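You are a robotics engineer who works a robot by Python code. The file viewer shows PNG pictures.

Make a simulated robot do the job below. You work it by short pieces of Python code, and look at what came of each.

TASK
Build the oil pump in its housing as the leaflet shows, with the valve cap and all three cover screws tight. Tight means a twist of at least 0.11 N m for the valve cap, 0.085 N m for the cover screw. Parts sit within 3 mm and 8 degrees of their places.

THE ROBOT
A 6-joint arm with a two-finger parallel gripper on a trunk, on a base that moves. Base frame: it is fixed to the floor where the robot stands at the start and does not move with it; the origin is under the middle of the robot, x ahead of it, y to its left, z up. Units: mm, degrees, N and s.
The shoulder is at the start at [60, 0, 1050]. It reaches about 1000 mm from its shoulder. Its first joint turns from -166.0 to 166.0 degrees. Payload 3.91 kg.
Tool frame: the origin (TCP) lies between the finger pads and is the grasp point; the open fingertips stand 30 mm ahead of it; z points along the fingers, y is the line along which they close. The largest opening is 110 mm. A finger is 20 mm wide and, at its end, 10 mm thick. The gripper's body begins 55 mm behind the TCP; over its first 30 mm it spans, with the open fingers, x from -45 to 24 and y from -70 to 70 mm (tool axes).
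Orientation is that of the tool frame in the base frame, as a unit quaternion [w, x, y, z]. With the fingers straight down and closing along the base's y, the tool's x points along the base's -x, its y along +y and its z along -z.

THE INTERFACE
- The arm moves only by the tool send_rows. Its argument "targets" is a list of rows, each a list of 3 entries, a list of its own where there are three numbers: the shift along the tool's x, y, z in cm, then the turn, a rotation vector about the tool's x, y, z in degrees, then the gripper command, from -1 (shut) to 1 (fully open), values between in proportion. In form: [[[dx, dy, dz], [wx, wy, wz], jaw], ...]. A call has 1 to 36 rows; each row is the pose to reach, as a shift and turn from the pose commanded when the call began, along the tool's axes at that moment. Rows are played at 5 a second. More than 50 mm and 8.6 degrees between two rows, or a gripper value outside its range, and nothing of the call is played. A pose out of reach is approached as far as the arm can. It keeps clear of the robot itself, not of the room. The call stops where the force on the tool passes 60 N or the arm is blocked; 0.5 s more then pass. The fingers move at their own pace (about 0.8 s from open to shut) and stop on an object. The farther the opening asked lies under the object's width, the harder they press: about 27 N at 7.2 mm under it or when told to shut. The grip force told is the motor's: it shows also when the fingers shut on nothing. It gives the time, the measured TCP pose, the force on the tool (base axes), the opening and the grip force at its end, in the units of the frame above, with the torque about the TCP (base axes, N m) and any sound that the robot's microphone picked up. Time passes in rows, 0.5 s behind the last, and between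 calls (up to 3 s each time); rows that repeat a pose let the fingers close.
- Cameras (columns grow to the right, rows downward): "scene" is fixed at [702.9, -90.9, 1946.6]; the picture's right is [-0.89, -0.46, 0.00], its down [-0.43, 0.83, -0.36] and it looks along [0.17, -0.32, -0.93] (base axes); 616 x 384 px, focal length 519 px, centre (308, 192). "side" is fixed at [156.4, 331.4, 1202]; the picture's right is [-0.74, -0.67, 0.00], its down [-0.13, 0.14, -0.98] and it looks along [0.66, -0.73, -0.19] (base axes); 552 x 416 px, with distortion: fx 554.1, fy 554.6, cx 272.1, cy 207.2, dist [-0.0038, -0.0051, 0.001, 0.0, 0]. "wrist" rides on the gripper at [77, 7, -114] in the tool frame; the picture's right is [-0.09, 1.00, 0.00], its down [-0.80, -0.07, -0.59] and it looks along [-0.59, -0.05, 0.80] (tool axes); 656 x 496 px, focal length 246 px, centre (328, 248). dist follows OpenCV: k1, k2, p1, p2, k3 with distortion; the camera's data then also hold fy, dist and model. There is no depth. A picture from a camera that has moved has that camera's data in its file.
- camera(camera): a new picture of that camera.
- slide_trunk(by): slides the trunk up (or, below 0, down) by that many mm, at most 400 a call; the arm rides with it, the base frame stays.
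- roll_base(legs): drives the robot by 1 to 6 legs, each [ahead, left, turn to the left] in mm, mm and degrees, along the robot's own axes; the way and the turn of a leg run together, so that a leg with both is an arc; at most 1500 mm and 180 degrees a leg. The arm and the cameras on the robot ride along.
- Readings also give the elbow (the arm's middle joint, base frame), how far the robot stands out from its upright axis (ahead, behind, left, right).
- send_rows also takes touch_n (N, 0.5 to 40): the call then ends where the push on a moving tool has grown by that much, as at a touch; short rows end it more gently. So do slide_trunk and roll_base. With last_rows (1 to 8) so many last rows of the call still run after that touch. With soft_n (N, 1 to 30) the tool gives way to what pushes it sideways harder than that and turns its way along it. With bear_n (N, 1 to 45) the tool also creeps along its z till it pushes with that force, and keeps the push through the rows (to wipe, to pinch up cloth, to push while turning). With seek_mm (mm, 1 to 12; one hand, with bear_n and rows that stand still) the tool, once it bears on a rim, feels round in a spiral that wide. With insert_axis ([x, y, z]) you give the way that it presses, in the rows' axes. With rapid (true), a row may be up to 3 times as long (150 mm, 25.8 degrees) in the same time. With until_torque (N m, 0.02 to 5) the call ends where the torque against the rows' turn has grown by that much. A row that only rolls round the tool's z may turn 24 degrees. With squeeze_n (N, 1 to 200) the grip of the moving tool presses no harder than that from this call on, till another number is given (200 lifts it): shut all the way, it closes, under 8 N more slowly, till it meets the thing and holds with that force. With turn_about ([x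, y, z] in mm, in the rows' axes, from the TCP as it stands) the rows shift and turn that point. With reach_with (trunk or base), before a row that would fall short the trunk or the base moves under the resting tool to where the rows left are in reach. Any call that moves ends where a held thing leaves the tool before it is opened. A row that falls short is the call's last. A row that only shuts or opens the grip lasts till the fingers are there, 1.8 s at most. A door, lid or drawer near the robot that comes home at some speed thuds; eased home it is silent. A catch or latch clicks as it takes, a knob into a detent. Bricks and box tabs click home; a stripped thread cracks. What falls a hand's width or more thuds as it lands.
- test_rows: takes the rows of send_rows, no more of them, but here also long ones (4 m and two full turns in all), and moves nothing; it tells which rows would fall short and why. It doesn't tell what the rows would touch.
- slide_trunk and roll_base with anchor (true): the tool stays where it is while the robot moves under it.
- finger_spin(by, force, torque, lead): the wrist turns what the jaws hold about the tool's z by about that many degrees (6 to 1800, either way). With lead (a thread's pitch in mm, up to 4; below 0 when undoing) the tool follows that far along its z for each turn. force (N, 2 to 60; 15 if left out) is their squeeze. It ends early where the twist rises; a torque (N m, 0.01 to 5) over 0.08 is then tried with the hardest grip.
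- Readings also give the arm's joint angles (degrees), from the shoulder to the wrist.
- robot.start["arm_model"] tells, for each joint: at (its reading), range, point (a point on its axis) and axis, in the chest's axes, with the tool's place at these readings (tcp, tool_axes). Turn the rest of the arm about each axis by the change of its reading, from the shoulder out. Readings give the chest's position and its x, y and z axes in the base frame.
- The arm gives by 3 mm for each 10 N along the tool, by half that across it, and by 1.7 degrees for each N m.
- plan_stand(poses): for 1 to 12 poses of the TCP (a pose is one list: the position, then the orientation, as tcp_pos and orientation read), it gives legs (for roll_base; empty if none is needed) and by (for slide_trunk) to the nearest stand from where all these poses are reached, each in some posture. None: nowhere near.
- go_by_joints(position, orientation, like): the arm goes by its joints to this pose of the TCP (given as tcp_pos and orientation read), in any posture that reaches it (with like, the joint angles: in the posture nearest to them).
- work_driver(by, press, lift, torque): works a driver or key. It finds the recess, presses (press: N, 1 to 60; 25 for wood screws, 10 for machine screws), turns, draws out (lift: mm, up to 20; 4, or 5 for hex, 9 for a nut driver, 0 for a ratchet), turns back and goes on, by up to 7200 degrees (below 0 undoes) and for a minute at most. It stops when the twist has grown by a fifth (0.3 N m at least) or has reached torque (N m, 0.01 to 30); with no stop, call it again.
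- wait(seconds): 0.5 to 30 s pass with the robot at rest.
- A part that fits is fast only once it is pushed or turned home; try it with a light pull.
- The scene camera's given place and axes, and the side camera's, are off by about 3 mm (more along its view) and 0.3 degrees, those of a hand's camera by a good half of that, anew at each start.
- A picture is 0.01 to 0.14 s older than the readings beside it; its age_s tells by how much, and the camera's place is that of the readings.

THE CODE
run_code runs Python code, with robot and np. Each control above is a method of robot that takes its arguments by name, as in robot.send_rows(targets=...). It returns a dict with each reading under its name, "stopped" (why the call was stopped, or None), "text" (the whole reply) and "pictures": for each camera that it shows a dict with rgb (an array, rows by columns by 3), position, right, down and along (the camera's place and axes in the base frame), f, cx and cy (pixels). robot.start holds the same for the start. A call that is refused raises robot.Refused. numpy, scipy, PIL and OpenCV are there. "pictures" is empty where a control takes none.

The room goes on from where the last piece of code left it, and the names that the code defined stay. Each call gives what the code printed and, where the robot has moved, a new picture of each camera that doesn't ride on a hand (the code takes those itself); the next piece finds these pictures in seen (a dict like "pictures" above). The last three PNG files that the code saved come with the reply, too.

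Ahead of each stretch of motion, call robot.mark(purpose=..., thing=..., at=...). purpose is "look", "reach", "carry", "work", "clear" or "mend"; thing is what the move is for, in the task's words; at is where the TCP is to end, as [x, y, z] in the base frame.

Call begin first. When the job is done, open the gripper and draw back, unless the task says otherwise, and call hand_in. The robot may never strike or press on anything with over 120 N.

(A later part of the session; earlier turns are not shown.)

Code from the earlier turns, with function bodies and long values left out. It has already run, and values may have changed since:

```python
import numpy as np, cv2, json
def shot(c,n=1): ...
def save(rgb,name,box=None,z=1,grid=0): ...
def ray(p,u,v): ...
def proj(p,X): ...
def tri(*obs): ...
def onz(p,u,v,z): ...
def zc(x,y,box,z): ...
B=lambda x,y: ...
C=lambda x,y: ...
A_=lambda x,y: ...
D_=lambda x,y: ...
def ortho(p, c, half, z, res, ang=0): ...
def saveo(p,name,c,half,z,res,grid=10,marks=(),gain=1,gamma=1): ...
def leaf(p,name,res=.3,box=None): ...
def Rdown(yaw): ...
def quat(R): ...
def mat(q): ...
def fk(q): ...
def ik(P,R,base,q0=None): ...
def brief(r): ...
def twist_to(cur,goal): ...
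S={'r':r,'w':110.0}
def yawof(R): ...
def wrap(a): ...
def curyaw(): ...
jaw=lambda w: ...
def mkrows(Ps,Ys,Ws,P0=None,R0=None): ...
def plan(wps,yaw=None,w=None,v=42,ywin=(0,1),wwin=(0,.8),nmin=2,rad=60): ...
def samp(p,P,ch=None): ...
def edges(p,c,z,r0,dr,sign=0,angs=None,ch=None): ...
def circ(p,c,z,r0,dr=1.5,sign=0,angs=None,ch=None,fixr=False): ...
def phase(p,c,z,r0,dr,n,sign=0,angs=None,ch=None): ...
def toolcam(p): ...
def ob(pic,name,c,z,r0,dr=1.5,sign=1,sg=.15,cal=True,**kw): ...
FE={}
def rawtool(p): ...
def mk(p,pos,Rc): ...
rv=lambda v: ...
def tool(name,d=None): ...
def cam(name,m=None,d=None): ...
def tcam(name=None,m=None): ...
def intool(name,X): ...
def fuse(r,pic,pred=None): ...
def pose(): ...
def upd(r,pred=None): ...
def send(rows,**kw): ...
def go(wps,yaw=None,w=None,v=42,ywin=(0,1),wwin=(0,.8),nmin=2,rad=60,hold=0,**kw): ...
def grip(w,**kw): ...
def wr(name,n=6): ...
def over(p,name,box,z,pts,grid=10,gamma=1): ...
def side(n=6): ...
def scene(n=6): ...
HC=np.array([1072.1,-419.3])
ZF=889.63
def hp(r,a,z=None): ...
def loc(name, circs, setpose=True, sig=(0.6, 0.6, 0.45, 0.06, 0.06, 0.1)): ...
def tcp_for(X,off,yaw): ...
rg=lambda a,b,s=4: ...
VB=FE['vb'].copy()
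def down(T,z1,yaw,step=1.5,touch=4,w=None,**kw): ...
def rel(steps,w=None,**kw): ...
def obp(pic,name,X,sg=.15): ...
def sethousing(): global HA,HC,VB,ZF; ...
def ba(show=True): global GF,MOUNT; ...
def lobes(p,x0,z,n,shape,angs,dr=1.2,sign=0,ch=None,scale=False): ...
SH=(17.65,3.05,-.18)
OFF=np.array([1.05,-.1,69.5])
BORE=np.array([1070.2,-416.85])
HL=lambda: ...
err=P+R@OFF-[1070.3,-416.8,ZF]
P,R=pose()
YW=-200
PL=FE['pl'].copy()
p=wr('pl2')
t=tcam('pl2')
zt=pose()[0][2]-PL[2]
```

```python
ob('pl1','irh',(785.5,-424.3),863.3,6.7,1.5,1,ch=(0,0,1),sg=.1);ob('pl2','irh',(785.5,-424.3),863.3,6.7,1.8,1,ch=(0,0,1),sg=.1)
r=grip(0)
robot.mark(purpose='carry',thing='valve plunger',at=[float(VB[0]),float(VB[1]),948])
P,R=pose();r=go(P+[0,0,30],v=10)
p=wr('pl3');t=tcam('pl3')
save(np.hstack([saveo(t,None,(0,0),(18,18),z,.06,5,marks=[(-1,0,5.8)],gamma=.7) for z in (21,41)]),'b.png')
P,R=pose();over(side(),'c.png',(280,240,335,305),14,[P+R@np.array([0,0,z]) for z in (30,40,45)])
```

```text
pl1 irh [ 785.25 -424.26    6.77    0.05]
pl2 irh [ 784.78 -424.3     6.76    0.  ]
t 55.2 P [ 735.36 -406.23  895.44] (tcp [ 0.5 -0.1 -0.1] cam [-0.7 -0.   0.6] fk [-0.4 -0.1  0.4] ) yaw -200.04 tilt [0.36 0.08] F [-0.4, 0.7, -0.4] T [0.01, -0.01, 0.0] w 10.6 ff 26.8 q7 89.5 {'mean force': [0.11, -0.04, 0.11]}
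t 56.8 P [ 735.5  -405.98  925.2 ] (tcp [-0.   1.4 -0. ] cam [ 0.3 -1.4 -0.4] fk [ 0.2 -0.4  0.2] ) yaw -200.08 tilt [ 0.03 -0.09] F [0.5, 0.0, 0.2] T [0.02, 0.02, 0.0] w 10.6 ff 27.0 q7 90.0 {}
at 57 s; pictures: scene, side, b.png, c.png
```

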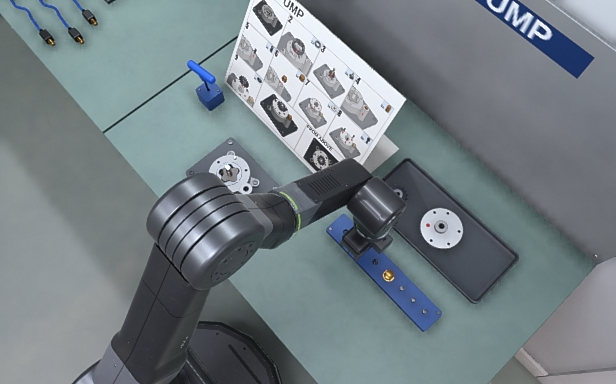

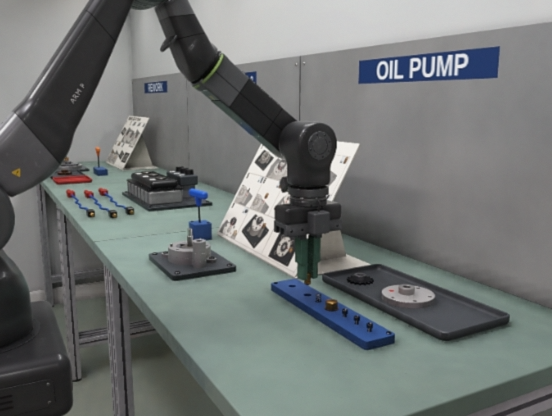

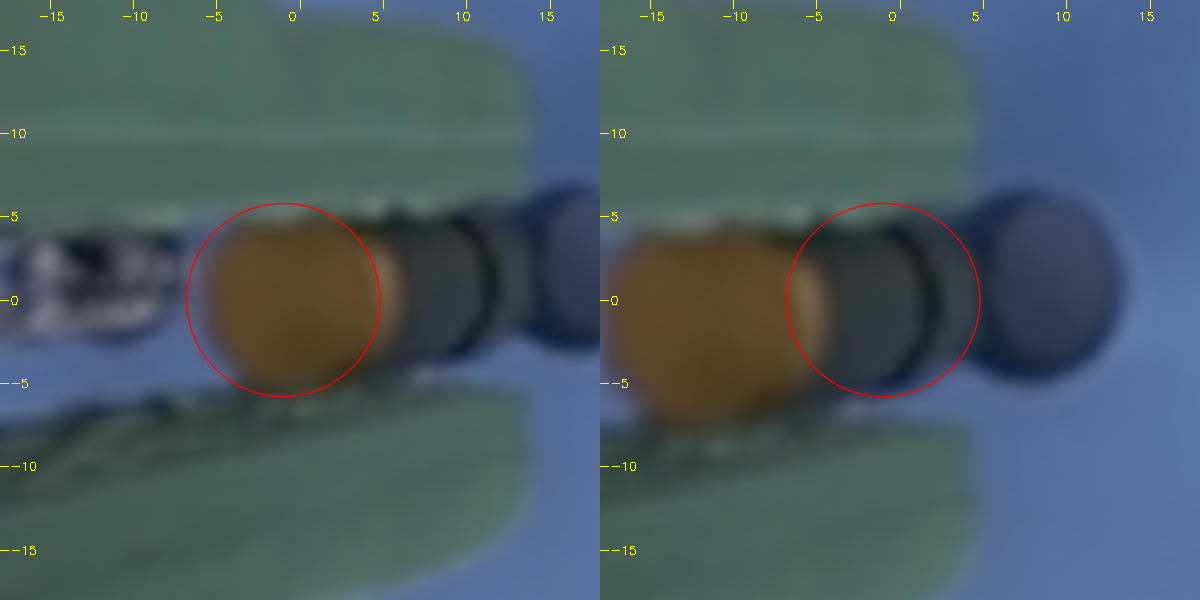

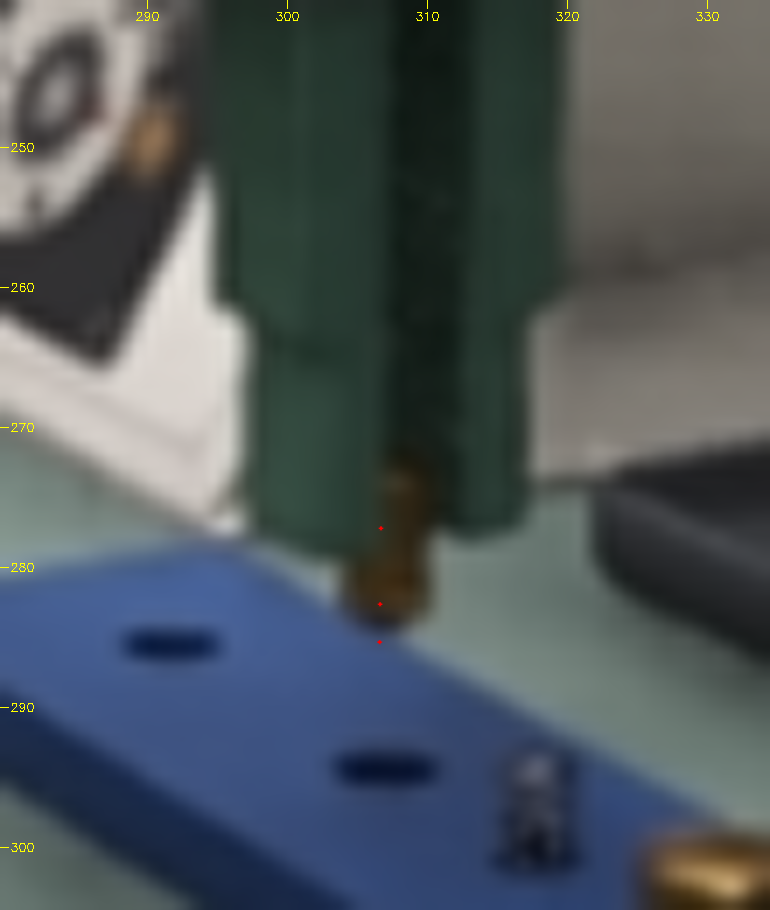

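```python
ob('pl3','irh',(785.5,-424.3),863.3,6.7,1.8,1,ch=(0,0,1),sg=.1)
P,R=pose();OFF=np.array([-1,0,41.]);T=tcp_for(VB+[0,0,9],OFF,YW);print(T)
r=go([(P[0]+20,P[1],990),(T[0],T[1],990),T],yaw=YW,rad=40,v=40,hold=1)
p=wr('pl4');save(p['rgb'],'a.png',(218,0,428,260),4.5,20)
save(np.vstack([np.hstack([saveo(tcam(n),None,(2,0),(15,12),z,.06,5,marks=[(-1,0,5.7)],gamma=.7) for n in ('pl2','pl3','pl4')]) for z in (21,41)]),'b.png')
P,R=pose();over(side(),'c.png',(170,205,225,260),14,[P+R@np.array([0,0,z]) for z in (30,40,45)]+[VB])
```

```text
pl3 irh [ 785.02 -423.99    6.79    0.05]
[1014.89094684 -396.66947503  966.83310339]
t 60.2 P [1015.22 -395.94  966.04] (tcp [ 0.1 -0.1  0.7] cam [-0.1  0.1 -0.9] fk [ 0.7  0.9 -0.4] ) yaw -200.09 tilt [-0.21  0.06] F [-0.6, 0.4, -0.1] T [-0.02, 0.02, -0.02] w 10.6 ff 27.3 q7 123.8 {}
at 60 s; pictures: scene, side, a.png, b.png, c.png
```

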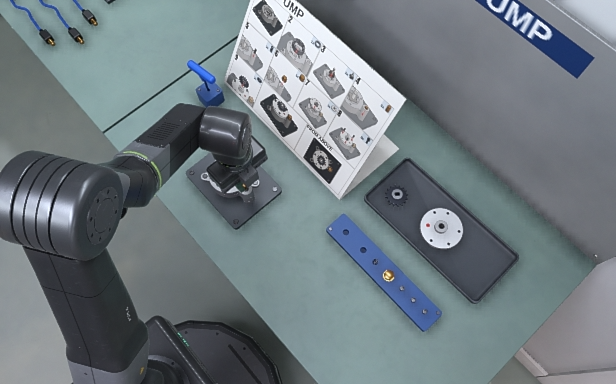

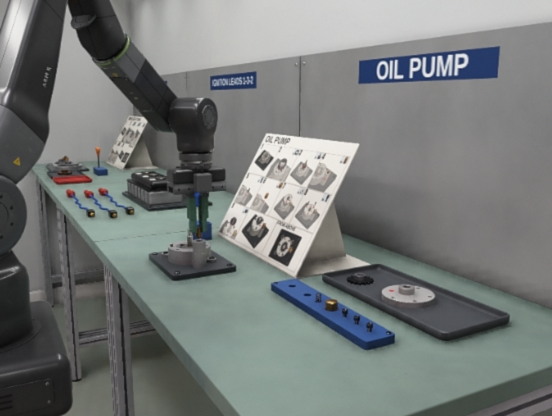

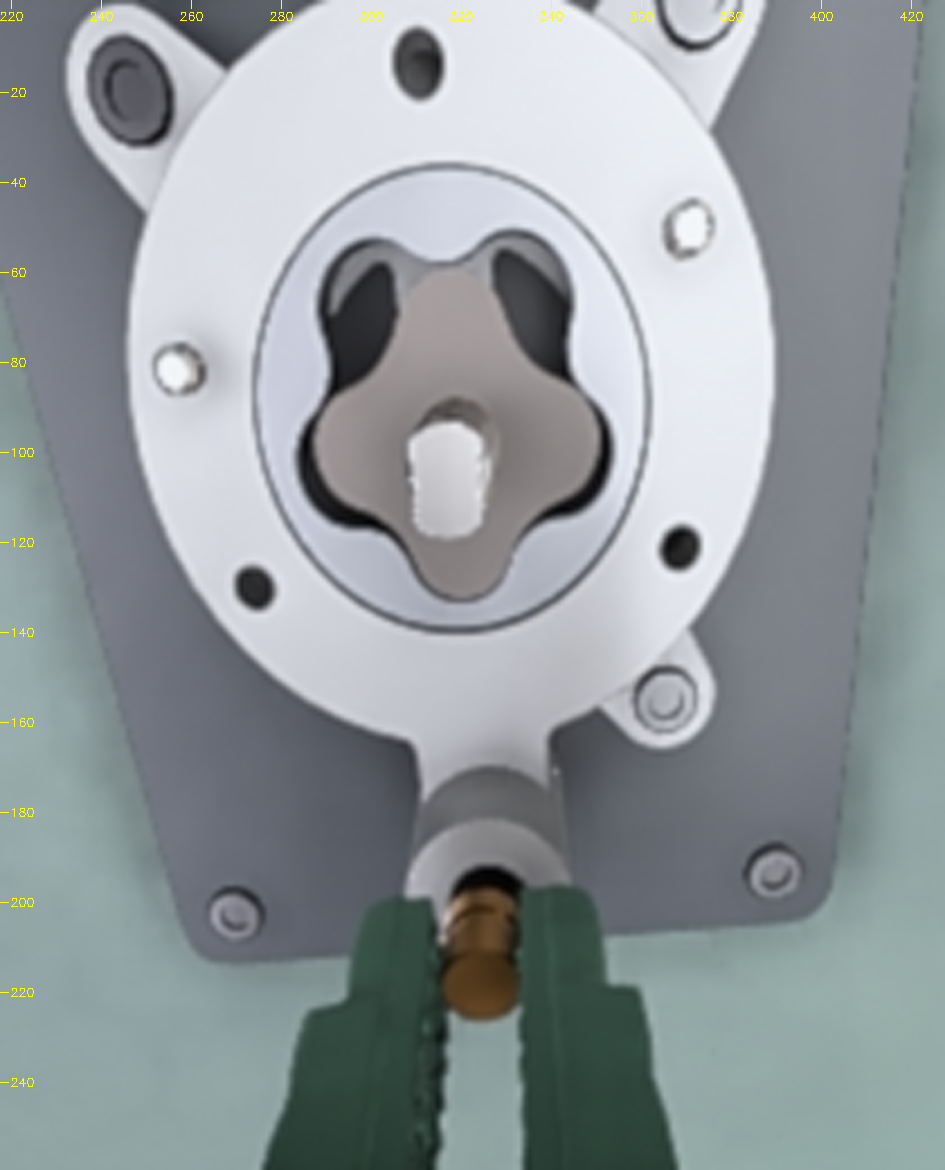

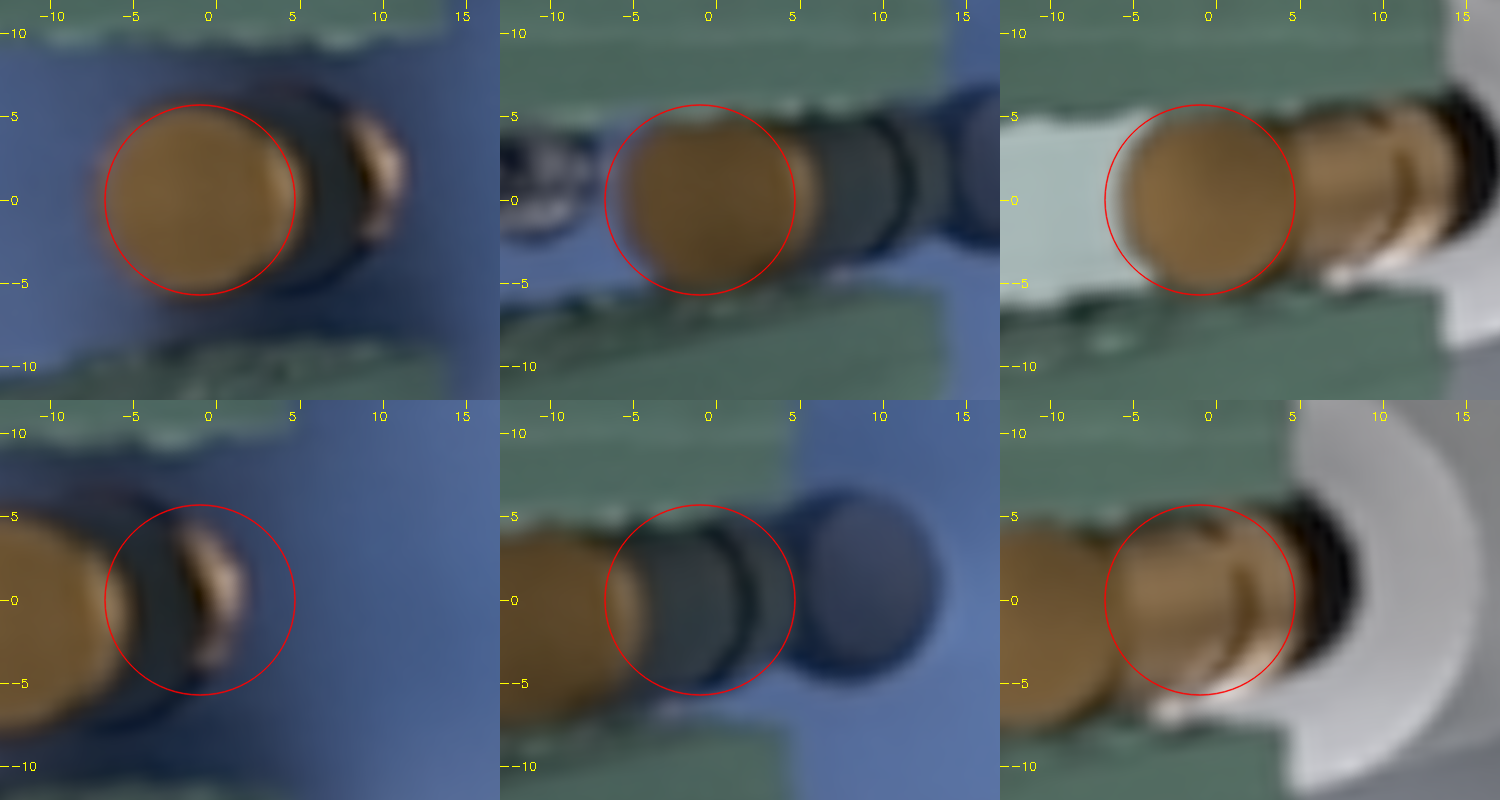

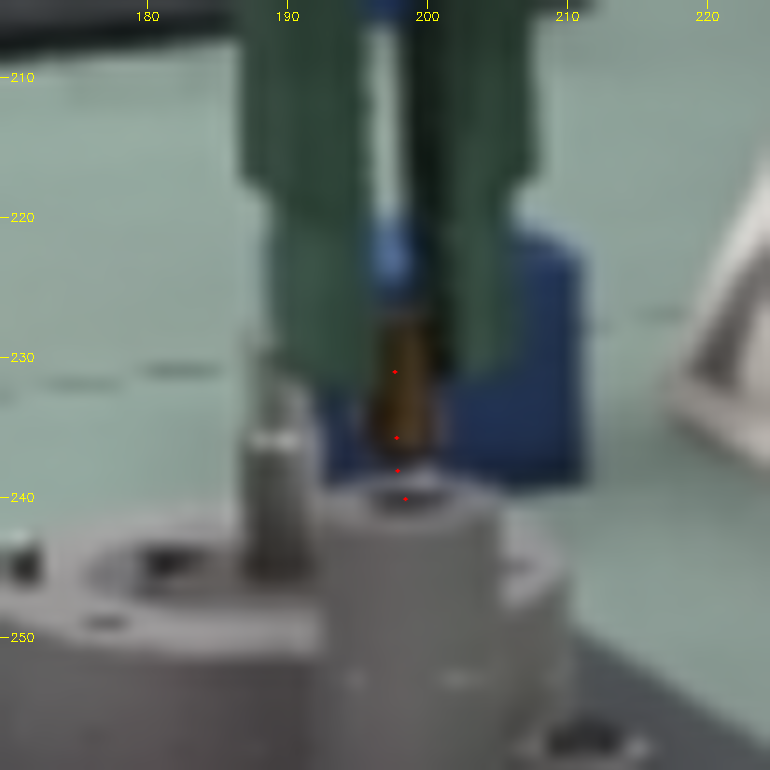

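```python
for k in ['h1','h2','h3']: ob('pl4',k,FE[k],ZF,3,1.8,sg=.1)
ob('pl4','pk',HC,ZF,45.9,2,-1,sg=.08,angs=rg(-150,-75)+rg(65,140))
ob('pl4','vb',VB,VB[2],13.4,2,-1,sg=.15,angs=rg(-95,55),fixr=True)
ba(False);sethousing();print(FE['irh']);p=cam('pl4')
VL=lambda:[(hp(0,0),45.85,-1,rg(-150,-75)+rg(65,140),0),(VB,13.4,-1,rg(-80,40),1)]+[(FE[k],2.95,1,rg(0,360,12),1) for k in('h1','h2','h3')]
print('shaft top',circ(p,BORE,930.2,5.9,1.5,-1,angs=rg(-55,15)+rg(125,195)),'inner',lobes(p,(*BORE,-23),ZF-.2,4,SH,np.arange(0,360,2),ch=(1,0,-.7)))
for a in (-105,120): print('dowel',circ(p,hp(38,a),ZF+5,2.8,1,1),hp(37.85,a))
S['pose']=tool('pl4');OFF=np.array([-.4,-.05,41.5])
r=go(tcp_for(VB+[0,0,2.5],OFF,YW),yaw=YW,v=4,hold=1)
wr('pl5');p=loc('pl5',VL());P,R=pose();print('err',P+R@OFF-VB)
r=down(tcp_for(VB+[0,0,1.5],OFF,YW),VB[2]+31,YW,step=1.5,touch=3)
wr('pl6');p=loc('pl6',VL());P,R=pose();print('err',P+R@OFF-VB)
save(p['rgb'],'a.png',(278,150,378,250),9,20)
```

```text
pl4 h1 [1066.61 -380.59    3.06    0.03]
pl4 h2 [1108.69 -431.14    3.19    0.05]
pl4 h3 [1043.88 -442.49    3.01    0.  ]
pl4 pk [1073.   -418.03   45.84    0.05]
pl4 vb [1014.07 -396.25   13.4     0.05]
cost 36.1 mount [-0.51  2.39  0.53  0.15 -0.11 -0.08] [0.29 0.26 0.46 0.06 0.08 0.06] [ 9.5  29.67  0.95  0.12  0.  ]
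housing [1072.94 -417.86] 892.01 [1014.   -396.27  916.96] 159.87
[ 785.31665464 -424.38388652  865.29544686]
shaft top [1070.3  -417.5     5.95    0.05] inner [1070.145 -417.389  -22.651    1.003    0.221]
dowel [1094.61 -387.14    3.45    0.23] [1094.71580203 -386.90785684  892.01340983]
dowel [1079.45 -455.19    3.24    0.1 ] [1079.42672093 -455.15390558  892.01340983]
t 61.1 P [1014.04 -396.41  960.93] (tcp [-0.4 -0.7 -0. ] cam [-0.2  1.  -0. ] fk [ 0.4  1.1 -0.1] ) yaw -200.05 tilt [-0.16  0.04] F [-0.1, 0.1, 0.0] T [0.0, -0.01, 0.01] w 10.6 ff 27.1 q7 123.6 {}
loc pl5 [-0.49  0.44 -0.3   0.01  0.   -0.  ] dr [-0.06  0.1   0.13  0.23  0.11] res [0.04, 0.11, 0.03, 0.03, 0.09] -> [1013.56 -395.97  960.63]
err [-0.92166823  0.51827728  2.16981968]
t 63.2 P [1014.53 -397.32  948.24] (tcp [-0.3  0.6 -0.6] cam [ 0.4 -0.8  0.8] fk [0.6 0.7 0.8] ) yaw -199.89 tilt [0.07 0.06] F [-0.1, 0.1, -0.6] T [0.01, 0.01, 0.0] w 10.6 ff 26.9 q7 123.0 {}
loc pl6 [-0.19  0.57  0.28 -0.   -0.    0.12] dr [-0.08  0.1   0.11  0.22  0.12] res [0.05, 0.1, 0.04, 0.07, 0.03] -> [1014.35 -396.75  948.52]
err [ 0.03534688 -0.26224768 -9.9452356 ]
at 63 s; pictures: scene, side, a.png
```

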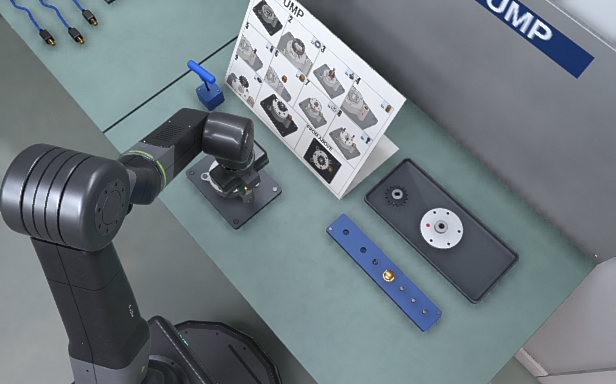

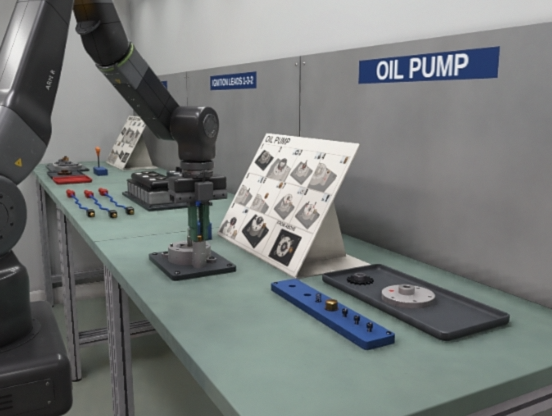

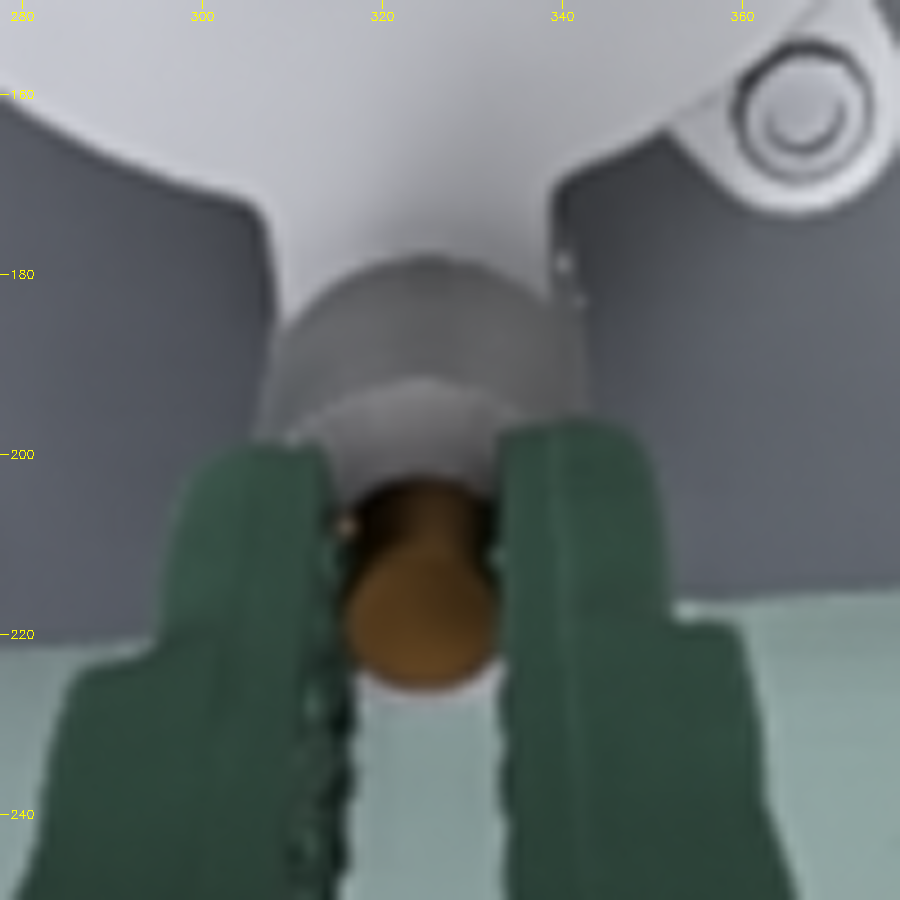

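```python
P,R=pose();robot.mark(purpose='clear',thing='valve plunger',at=[float(P[0]),float(P[1]),975])
r=grip(18)
p=wr('pl7');save(p['rgb'],'a.png',(278,150,378,250),9,20)
save(np.vstack([np.hstack([saveo(cam(n),None,(701,-393),(14,12),z,.06,5,gamma=.7,marks=[(701,-393.2,4.6 if z>870 else 5.7)]) for n in('pl1','pl2','W1')]) for z in (877.5,864)]),'b.png')
```

```text
t 64.2 P [1014.59 -396.31  948.34] (tcp [ 0.  1. -0.] cam [ 0.6 -0.2 -0.4] fk [ 1.2  0.3 -0.1] ) yaw -199.82 tilt [0.07 0.1 ] F [-0.4, 0.1, -0.4] T [0.0, 0.02, -0.03] w 17.6 ff 0.1 q7 123.1 {'mean force': [-0.28, 0.24, -0.24]}
at 64 s; pictures: scene, side, a.png, b.png
```

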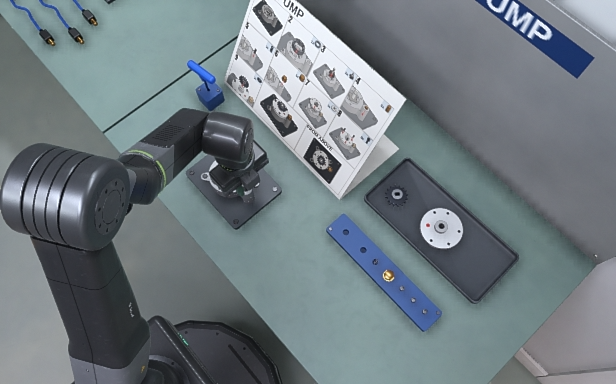

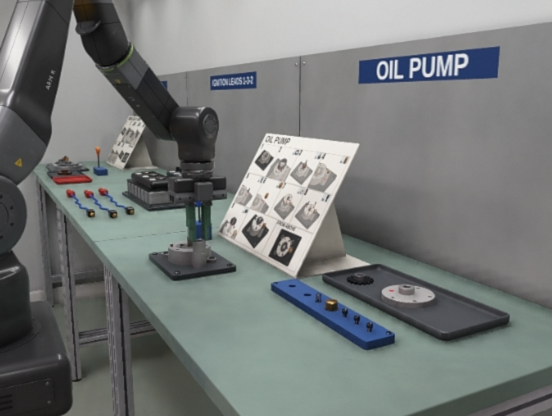

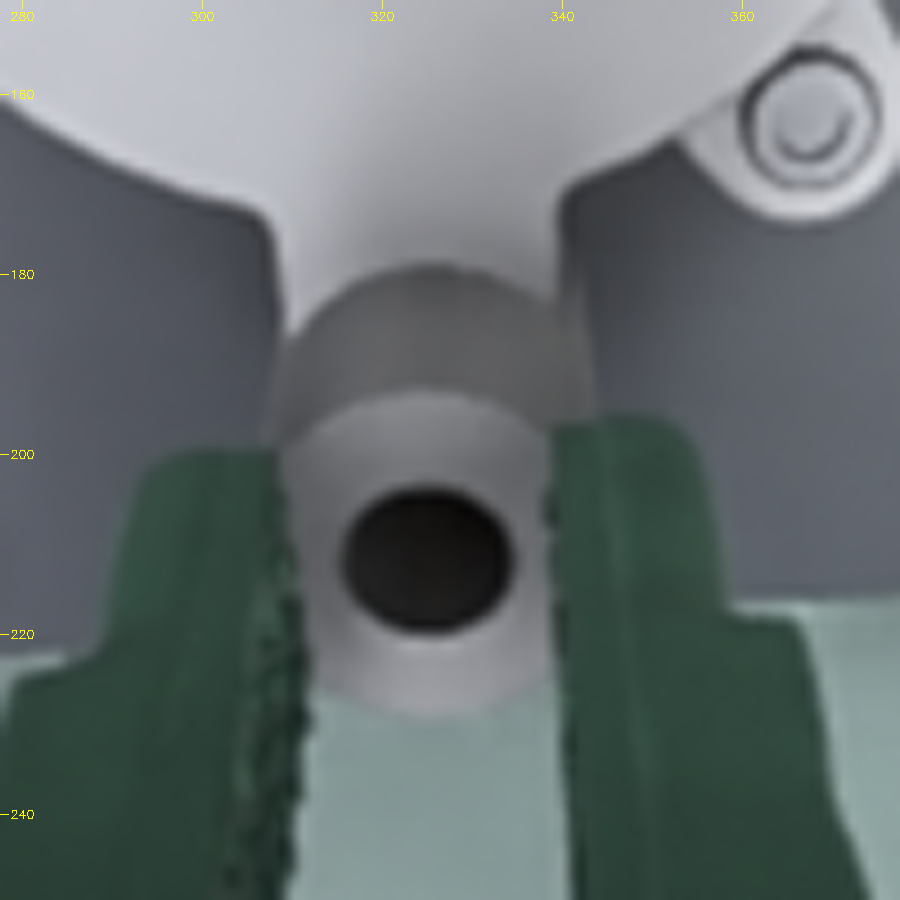

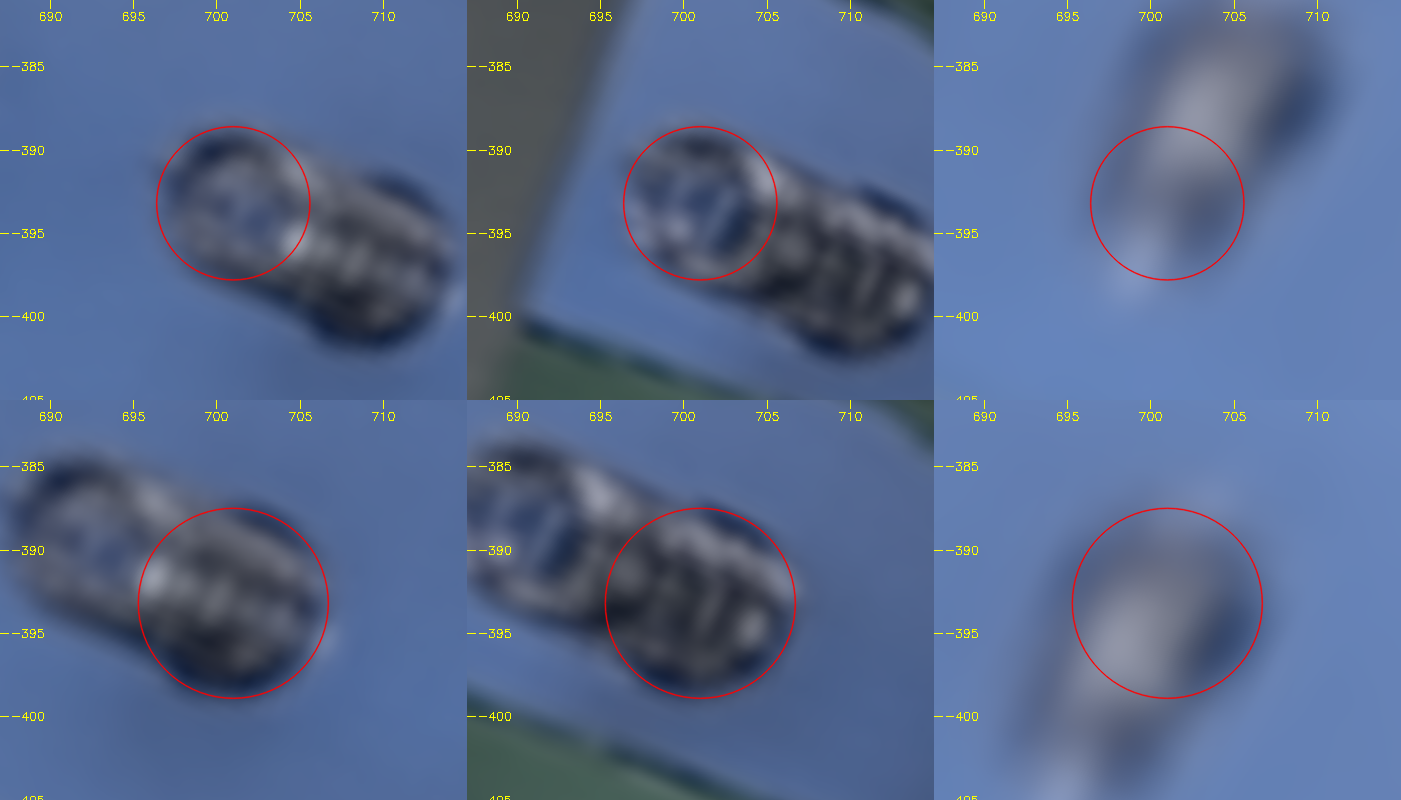

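```python
ob('pl7','vb',VB,VB[2],6.15,1.5,sg=.1)
for k in ['h1','h2','h3']: ob('pl7',k,FE[k],ZF,3,1.8,sg=.1)
SP=np.array([701,-393.2,877.5]);robot.mark(purpose='reach',thing='valve spring',at=[701,-393.2,896.5])
P,R=pose()
r=go([(P[0],P[1],985),(SP[0],SP[1],970),(SP[0],SP[1],922)],yaw=YW,w=26,wwin=(.1,.6),rad=35,hold=1)
p=wr('sp1');save(p['rgb'],'a.png',(268,110,388,280),7,20)
c=circ(p,FE['pl'],864,6.6,2.5,1,ch=(0,0,1));c2=circ(p,FE['irh'],864,6.75,2.5,1,ch=(0,0,1));print(c,c2,FE['pl'],FE['irh'])
save(np.hstack([saveo(p,None,(701,-393),(14,12),z,.06,5,gamma=.7,marks=[(701,-393.2,4.6 if z>870 else 5.7)]) for z in (877.5,864)]),'b.png')
save(np.hstack([saveo(cam(n),None,(663,-379),(18,18),877,.06,5,gamma=.7) for n in ('sp1','W1')]),'c.png')
```

```text
pl7 vb [1013.45 -395.92    6.23    0.05]
pl7 h1 [1066.1  -380.2     3.08    0.05]
pl7 h2 [1108.16 -430.77    3.2     0.05]
pl7 h3 [1043.33 -442.04    3.08    0.05]
t 68.1 P [ 700.82 -394.26  921.5 ] (tcp [-0.   0.5  0.6] cam [ 0.  -0.7 -0.8] fk [2.1 0.1 1.2] ) yaw -199.80 tilt [-0.03 -0.08] F [0.0, 0.4, 1.2] T [-0.01, -0.02, 0.0] w 25.8 ff 0.0 q7 85.7 {}
[ 733.83 -406.04    6.7     0.05] [ 784.2  -424.68    6.8     0.05] [ 734.9213819  -405.69892788  874.52179361] [ 785.31665464 -424.38388652  865.29544686]
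at 68 s; pictures: scene, side, a.png, b.png, c.png
```

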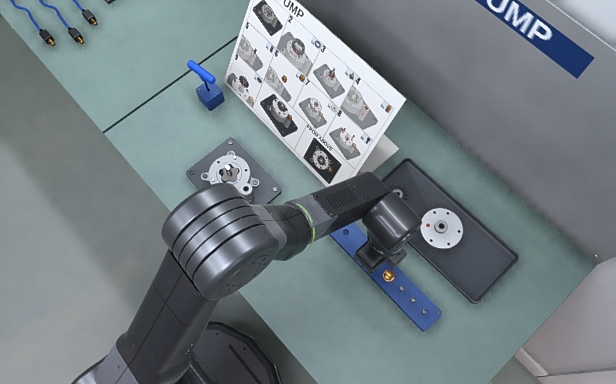

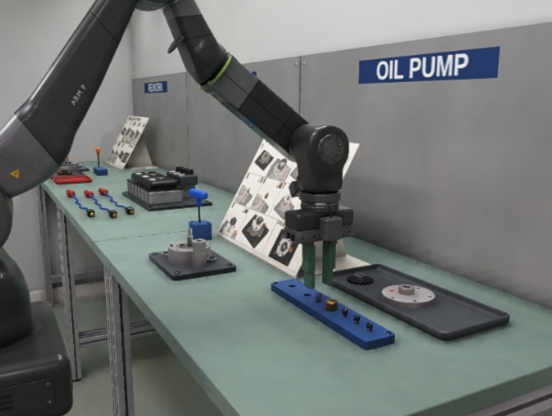

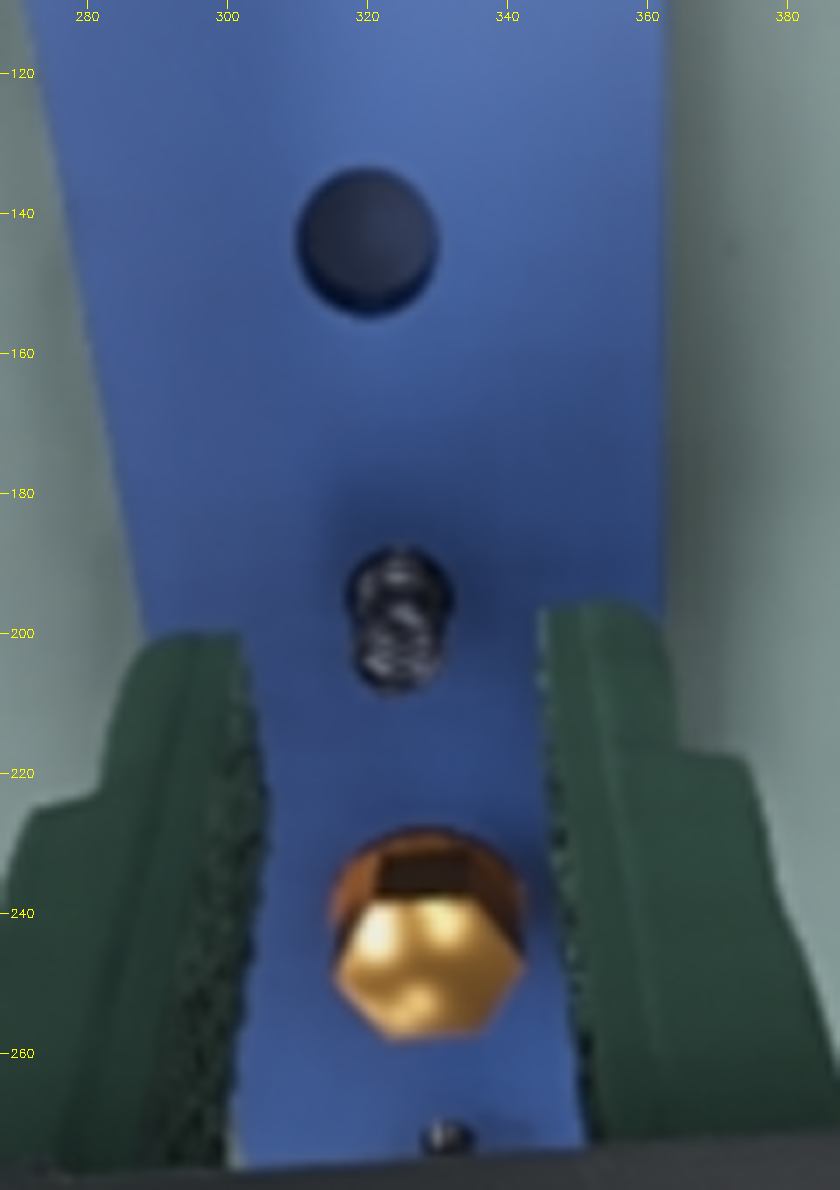

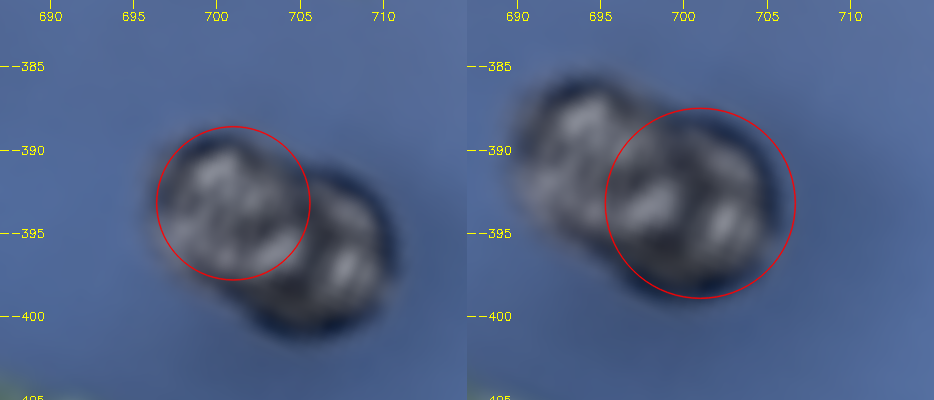

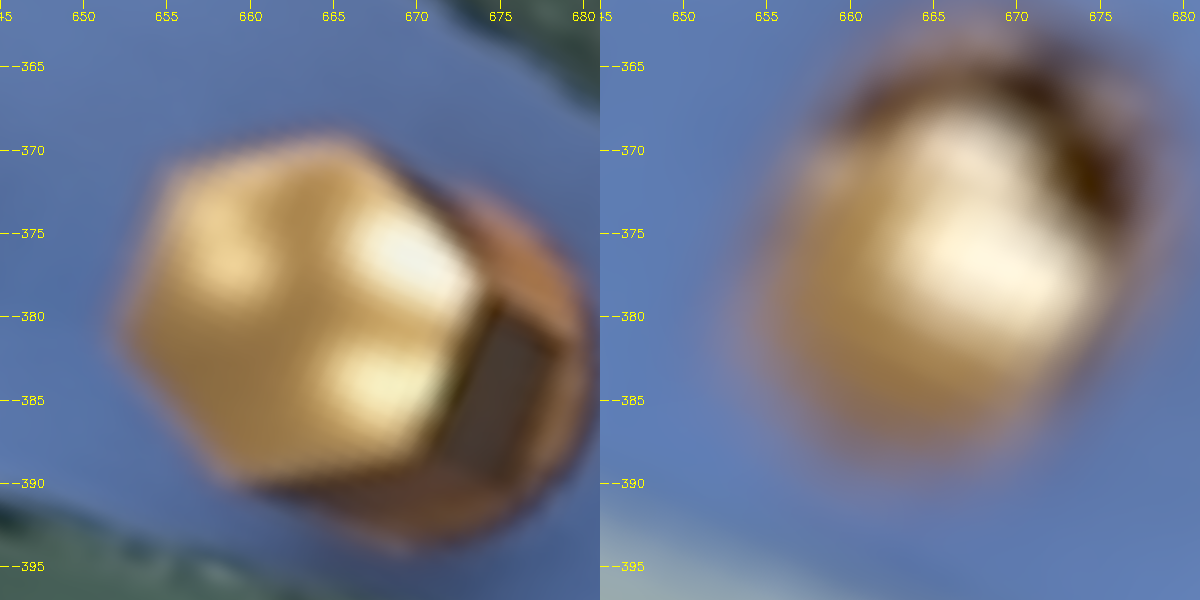

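```python
H1=np.array([785.3,-424.35,864]);H2=np.array([734.92,-405.7,864])
SL=lambda:[(H1,6.78,1,rg(0,360,8),1),(H2,6.7,1,rg(0,360,8),1)]
p=loc('sp1',SL())
r=go([(SP[0],SP[1],910),(SP[0],SP[1],896.3)],yaw=YW,w=16,v=10,wwin=(0,.6),hold=1)
p=wr('sp2');p=loc('sp2',SL());print(intool('sp2',SP))
r=grip(0)
robot.mark(purpose='carry',thing='valve spring',at=[float(VB[0]),float(VB[1]),948])
P,R=pose();r=go(P+[0,0,30],v=10)
p=wr('sp3')
save(np.vstack([np.hstack([saveo(tcam(n),None,(2,0),(15,12),z,.06,5,marks=[(0,0,4.6)],gamma=.7) for n in ('sp2','sp3')]) for z in (19,42)]),'b.png')
P,R=pose();over(side(),'c.png',(290,245,345,310),14,[P+R@np.array([0,0,z]) for z in (30,40,45)])
```

```text
loc sp1 [ 1.09  0.33  0.07  0.   -0.01 -0.  ] dr [0.03 0.02] res [0.03, 0.03] -> [ 701.91 -393.93  921.57]
t 69.4 P [ 700.3  -392.76  896.37] (tcp [-0.7 -0.  -0.1] cam [-0.5  0.9  0.2] fk [ 1.9 -0.6  1. ] ) yaw -199.99 tilt [ 0.   -0.02] F [0.0, -0.3, 0.0] T [-0.01, 0.03, 0.03] w 15.5 ff 0.2 q7 85.9 {}
loc sp2 [ 0.41 -0.13 -0.31  0.    0.   -0.1 ] dr [0.04 0.04] res [0.05, 0.04] -> [ 700.71 -392.9   896.06]
[ 0.37296225  0.17617213 18.5591216 ]
t 70.2 P [ 700.38 -392.8   896.33] (tcp [-0.5 -0.3  0.2] cam [-0.2  0.6  0.5] fk [ 1.6 -1.   1.4] ) yaw -200.04 tilt [ 0.01 -0.  ] F [0.5, -0.3, 0.2] T [0.01, -0.03, 0.01] w 8.6 ff 27.1 q7 85.9 {'mean force': [0.01, 0.35, 0.26]}
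t 71.8 P [ 700.02 -392.79  926.81] (tcp [ 0.1 -0.  -0.1] cam [-0.8  0.   1. ] fk [ 1.2 -0.5  0.9] ) yaw -200.00 tilt [0.05 0.02] F [0.2, 0.4, -0.6] T [0.01, 0.03, 0.01] w 8.6 ff 26.7 q7 85.8 {}
at 72 s; pictures: scene, side, b.png, c.png
```

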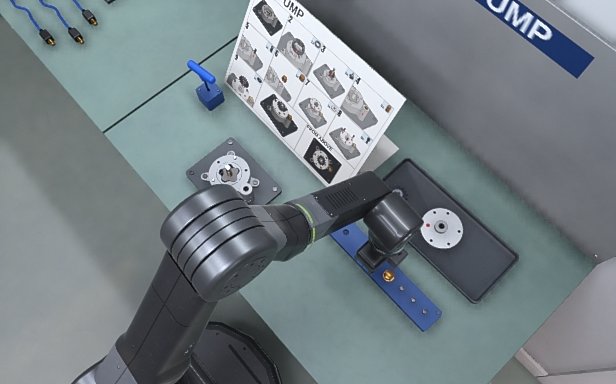

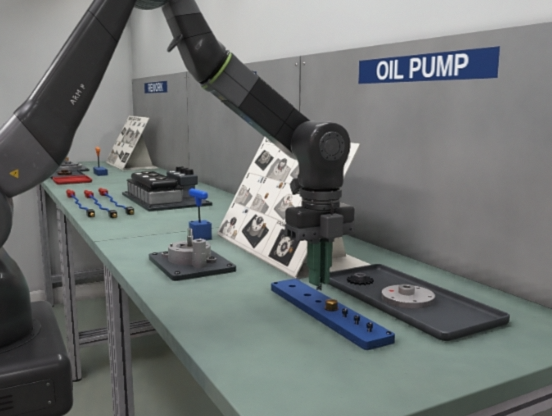

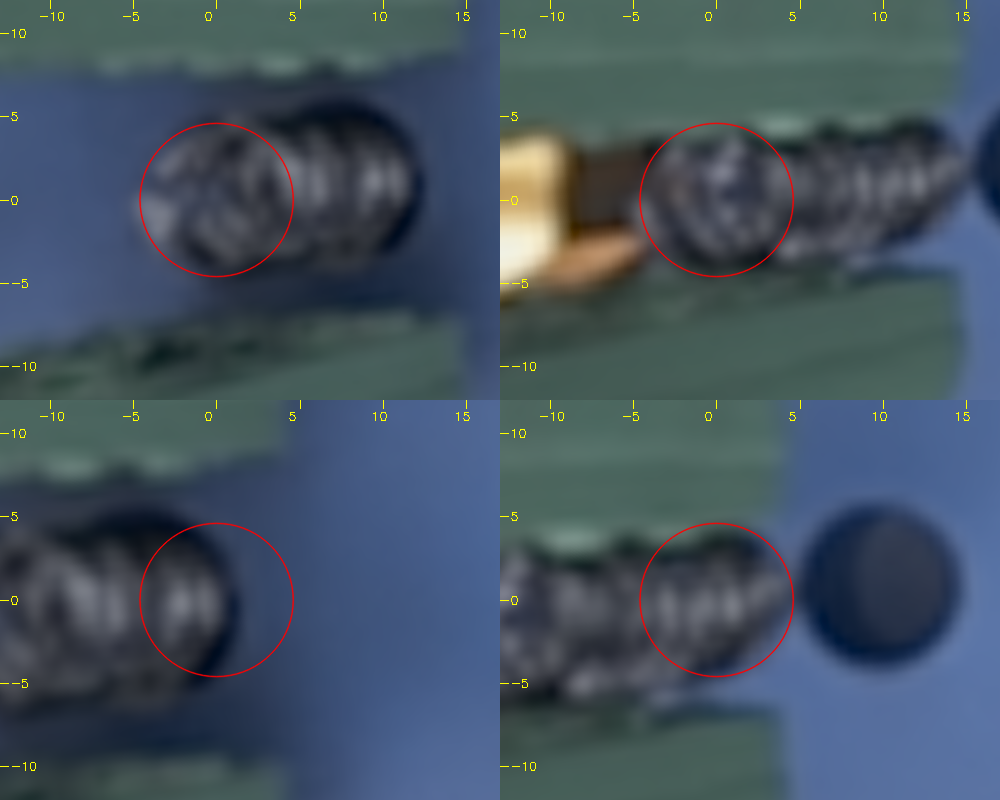

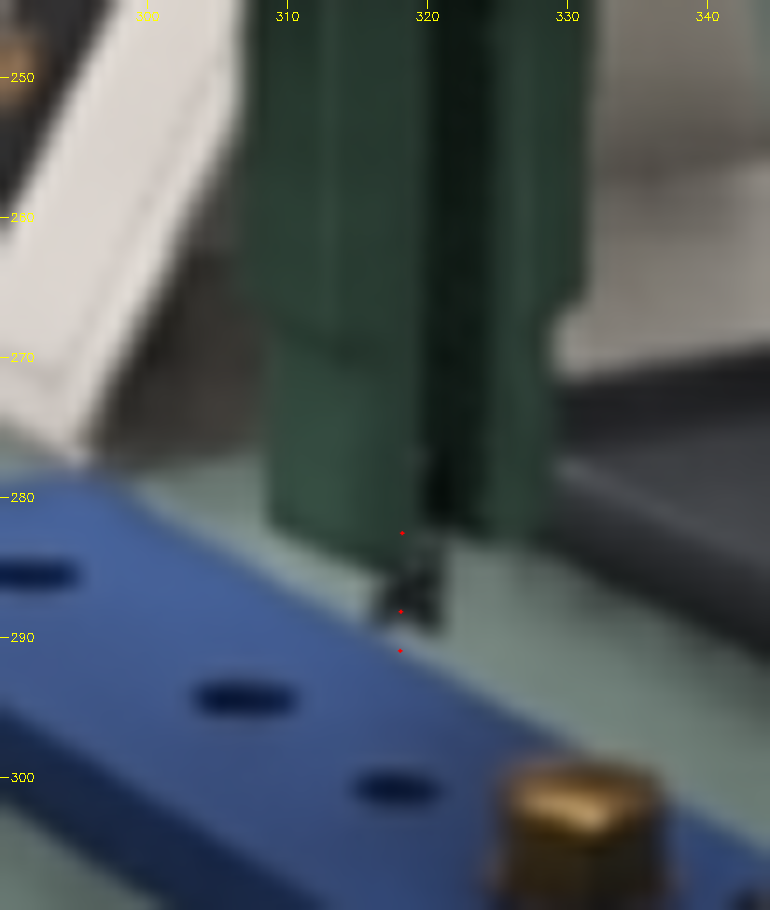

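```python
p=loc('sp3',SL());c=circ(p,SP,864,5.7,1.5,1,ch=(0,0,1));print(c);H3=np.array([c[0],c[1],864.])
P,R=pose();OFF=np.array([.1,0,41.5]);T=tcp_for(VB+[0,0,6],OFF,YW)
r=go([(P[0]+20,P[1],988),(T[0],T[1],988),T],yaw=YW,rad=40,v=40,hold=1)
wr('sp4');p=loc('sp4',VL());P,R=pose();print('err',P+R@OFF-VB)
save(p['rgb'],'b.png',(278,150,378,250),9,20)
r=down(tcp_for(VB+[0,0,3.5],OFF,YW),VB[2]+31,YW,step=2,touch=3)
wr('sp5');p=loc('sp5',VL());P,R=pose();print('err',P+R@OFF-VB)
save(p['rgb'],'a.png',(278,150,378,250),9,20)
```

```text
loc sp3 [ 0.07 -0.46 -0.13 -0.    0.   -0.07] dr [0.04 0.05] res [0.03, 0.05] -> [ 700.1  -393.25  926.68]
[ 701.17 -393.29    5.59    0.05]
t 74.8 P [1016.1  -396.93  963.55] (tcp [0.  0.2 0.1] cam [-0.  -0.3 -0.1] fk [-0.4 -0.7  0.5] ) yaw -200.00 tilt [ 0.02 -0.01] F [-0.5, -1.1, 0.3] T [0.0, -0.04, 0.02] w 8.6 ff 27.1 q7 123.4 {}
loc sp4 [-0.72  0.05  0.65  0.01 -0.01  0.07] dr [-0.08  0.01  0.14  0.2   0.08] res [0.06, 0.04, 0.04, 0.05, 0.04] -> [1015.37 -396.88  964.2 ]
err [ 1.487244   -0.64482419  5.73212124]
t 77.3 P [1012.5  -396.86  948.62] (tcp [0.3 0.2 0.2] cam [-0.4 -0.2 -0.2] fk [ 1.4  0.4 -0.2] ) yaw -199.98 tilt [ 0.01 -0.06] F [0.5, -0.4, 0.2] T [-0.02, 0.04, 0.0] w 8.6 ff 26.9 q7 123.2 {}
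loc sp5 [ 0.59  0.98 -0.25  0.01 -0.01  0.02] dr [-0.06  0.08  0.13  0.26  0.13] res [0.03, 0.08, 0.04, 0.06, 0.07] -> [1013.09 -395.88  948.37]
err [ -0.80900704   0.3224368  -10.09281376]
at 77 s; pictures: scene, side, b.png, a.png
```

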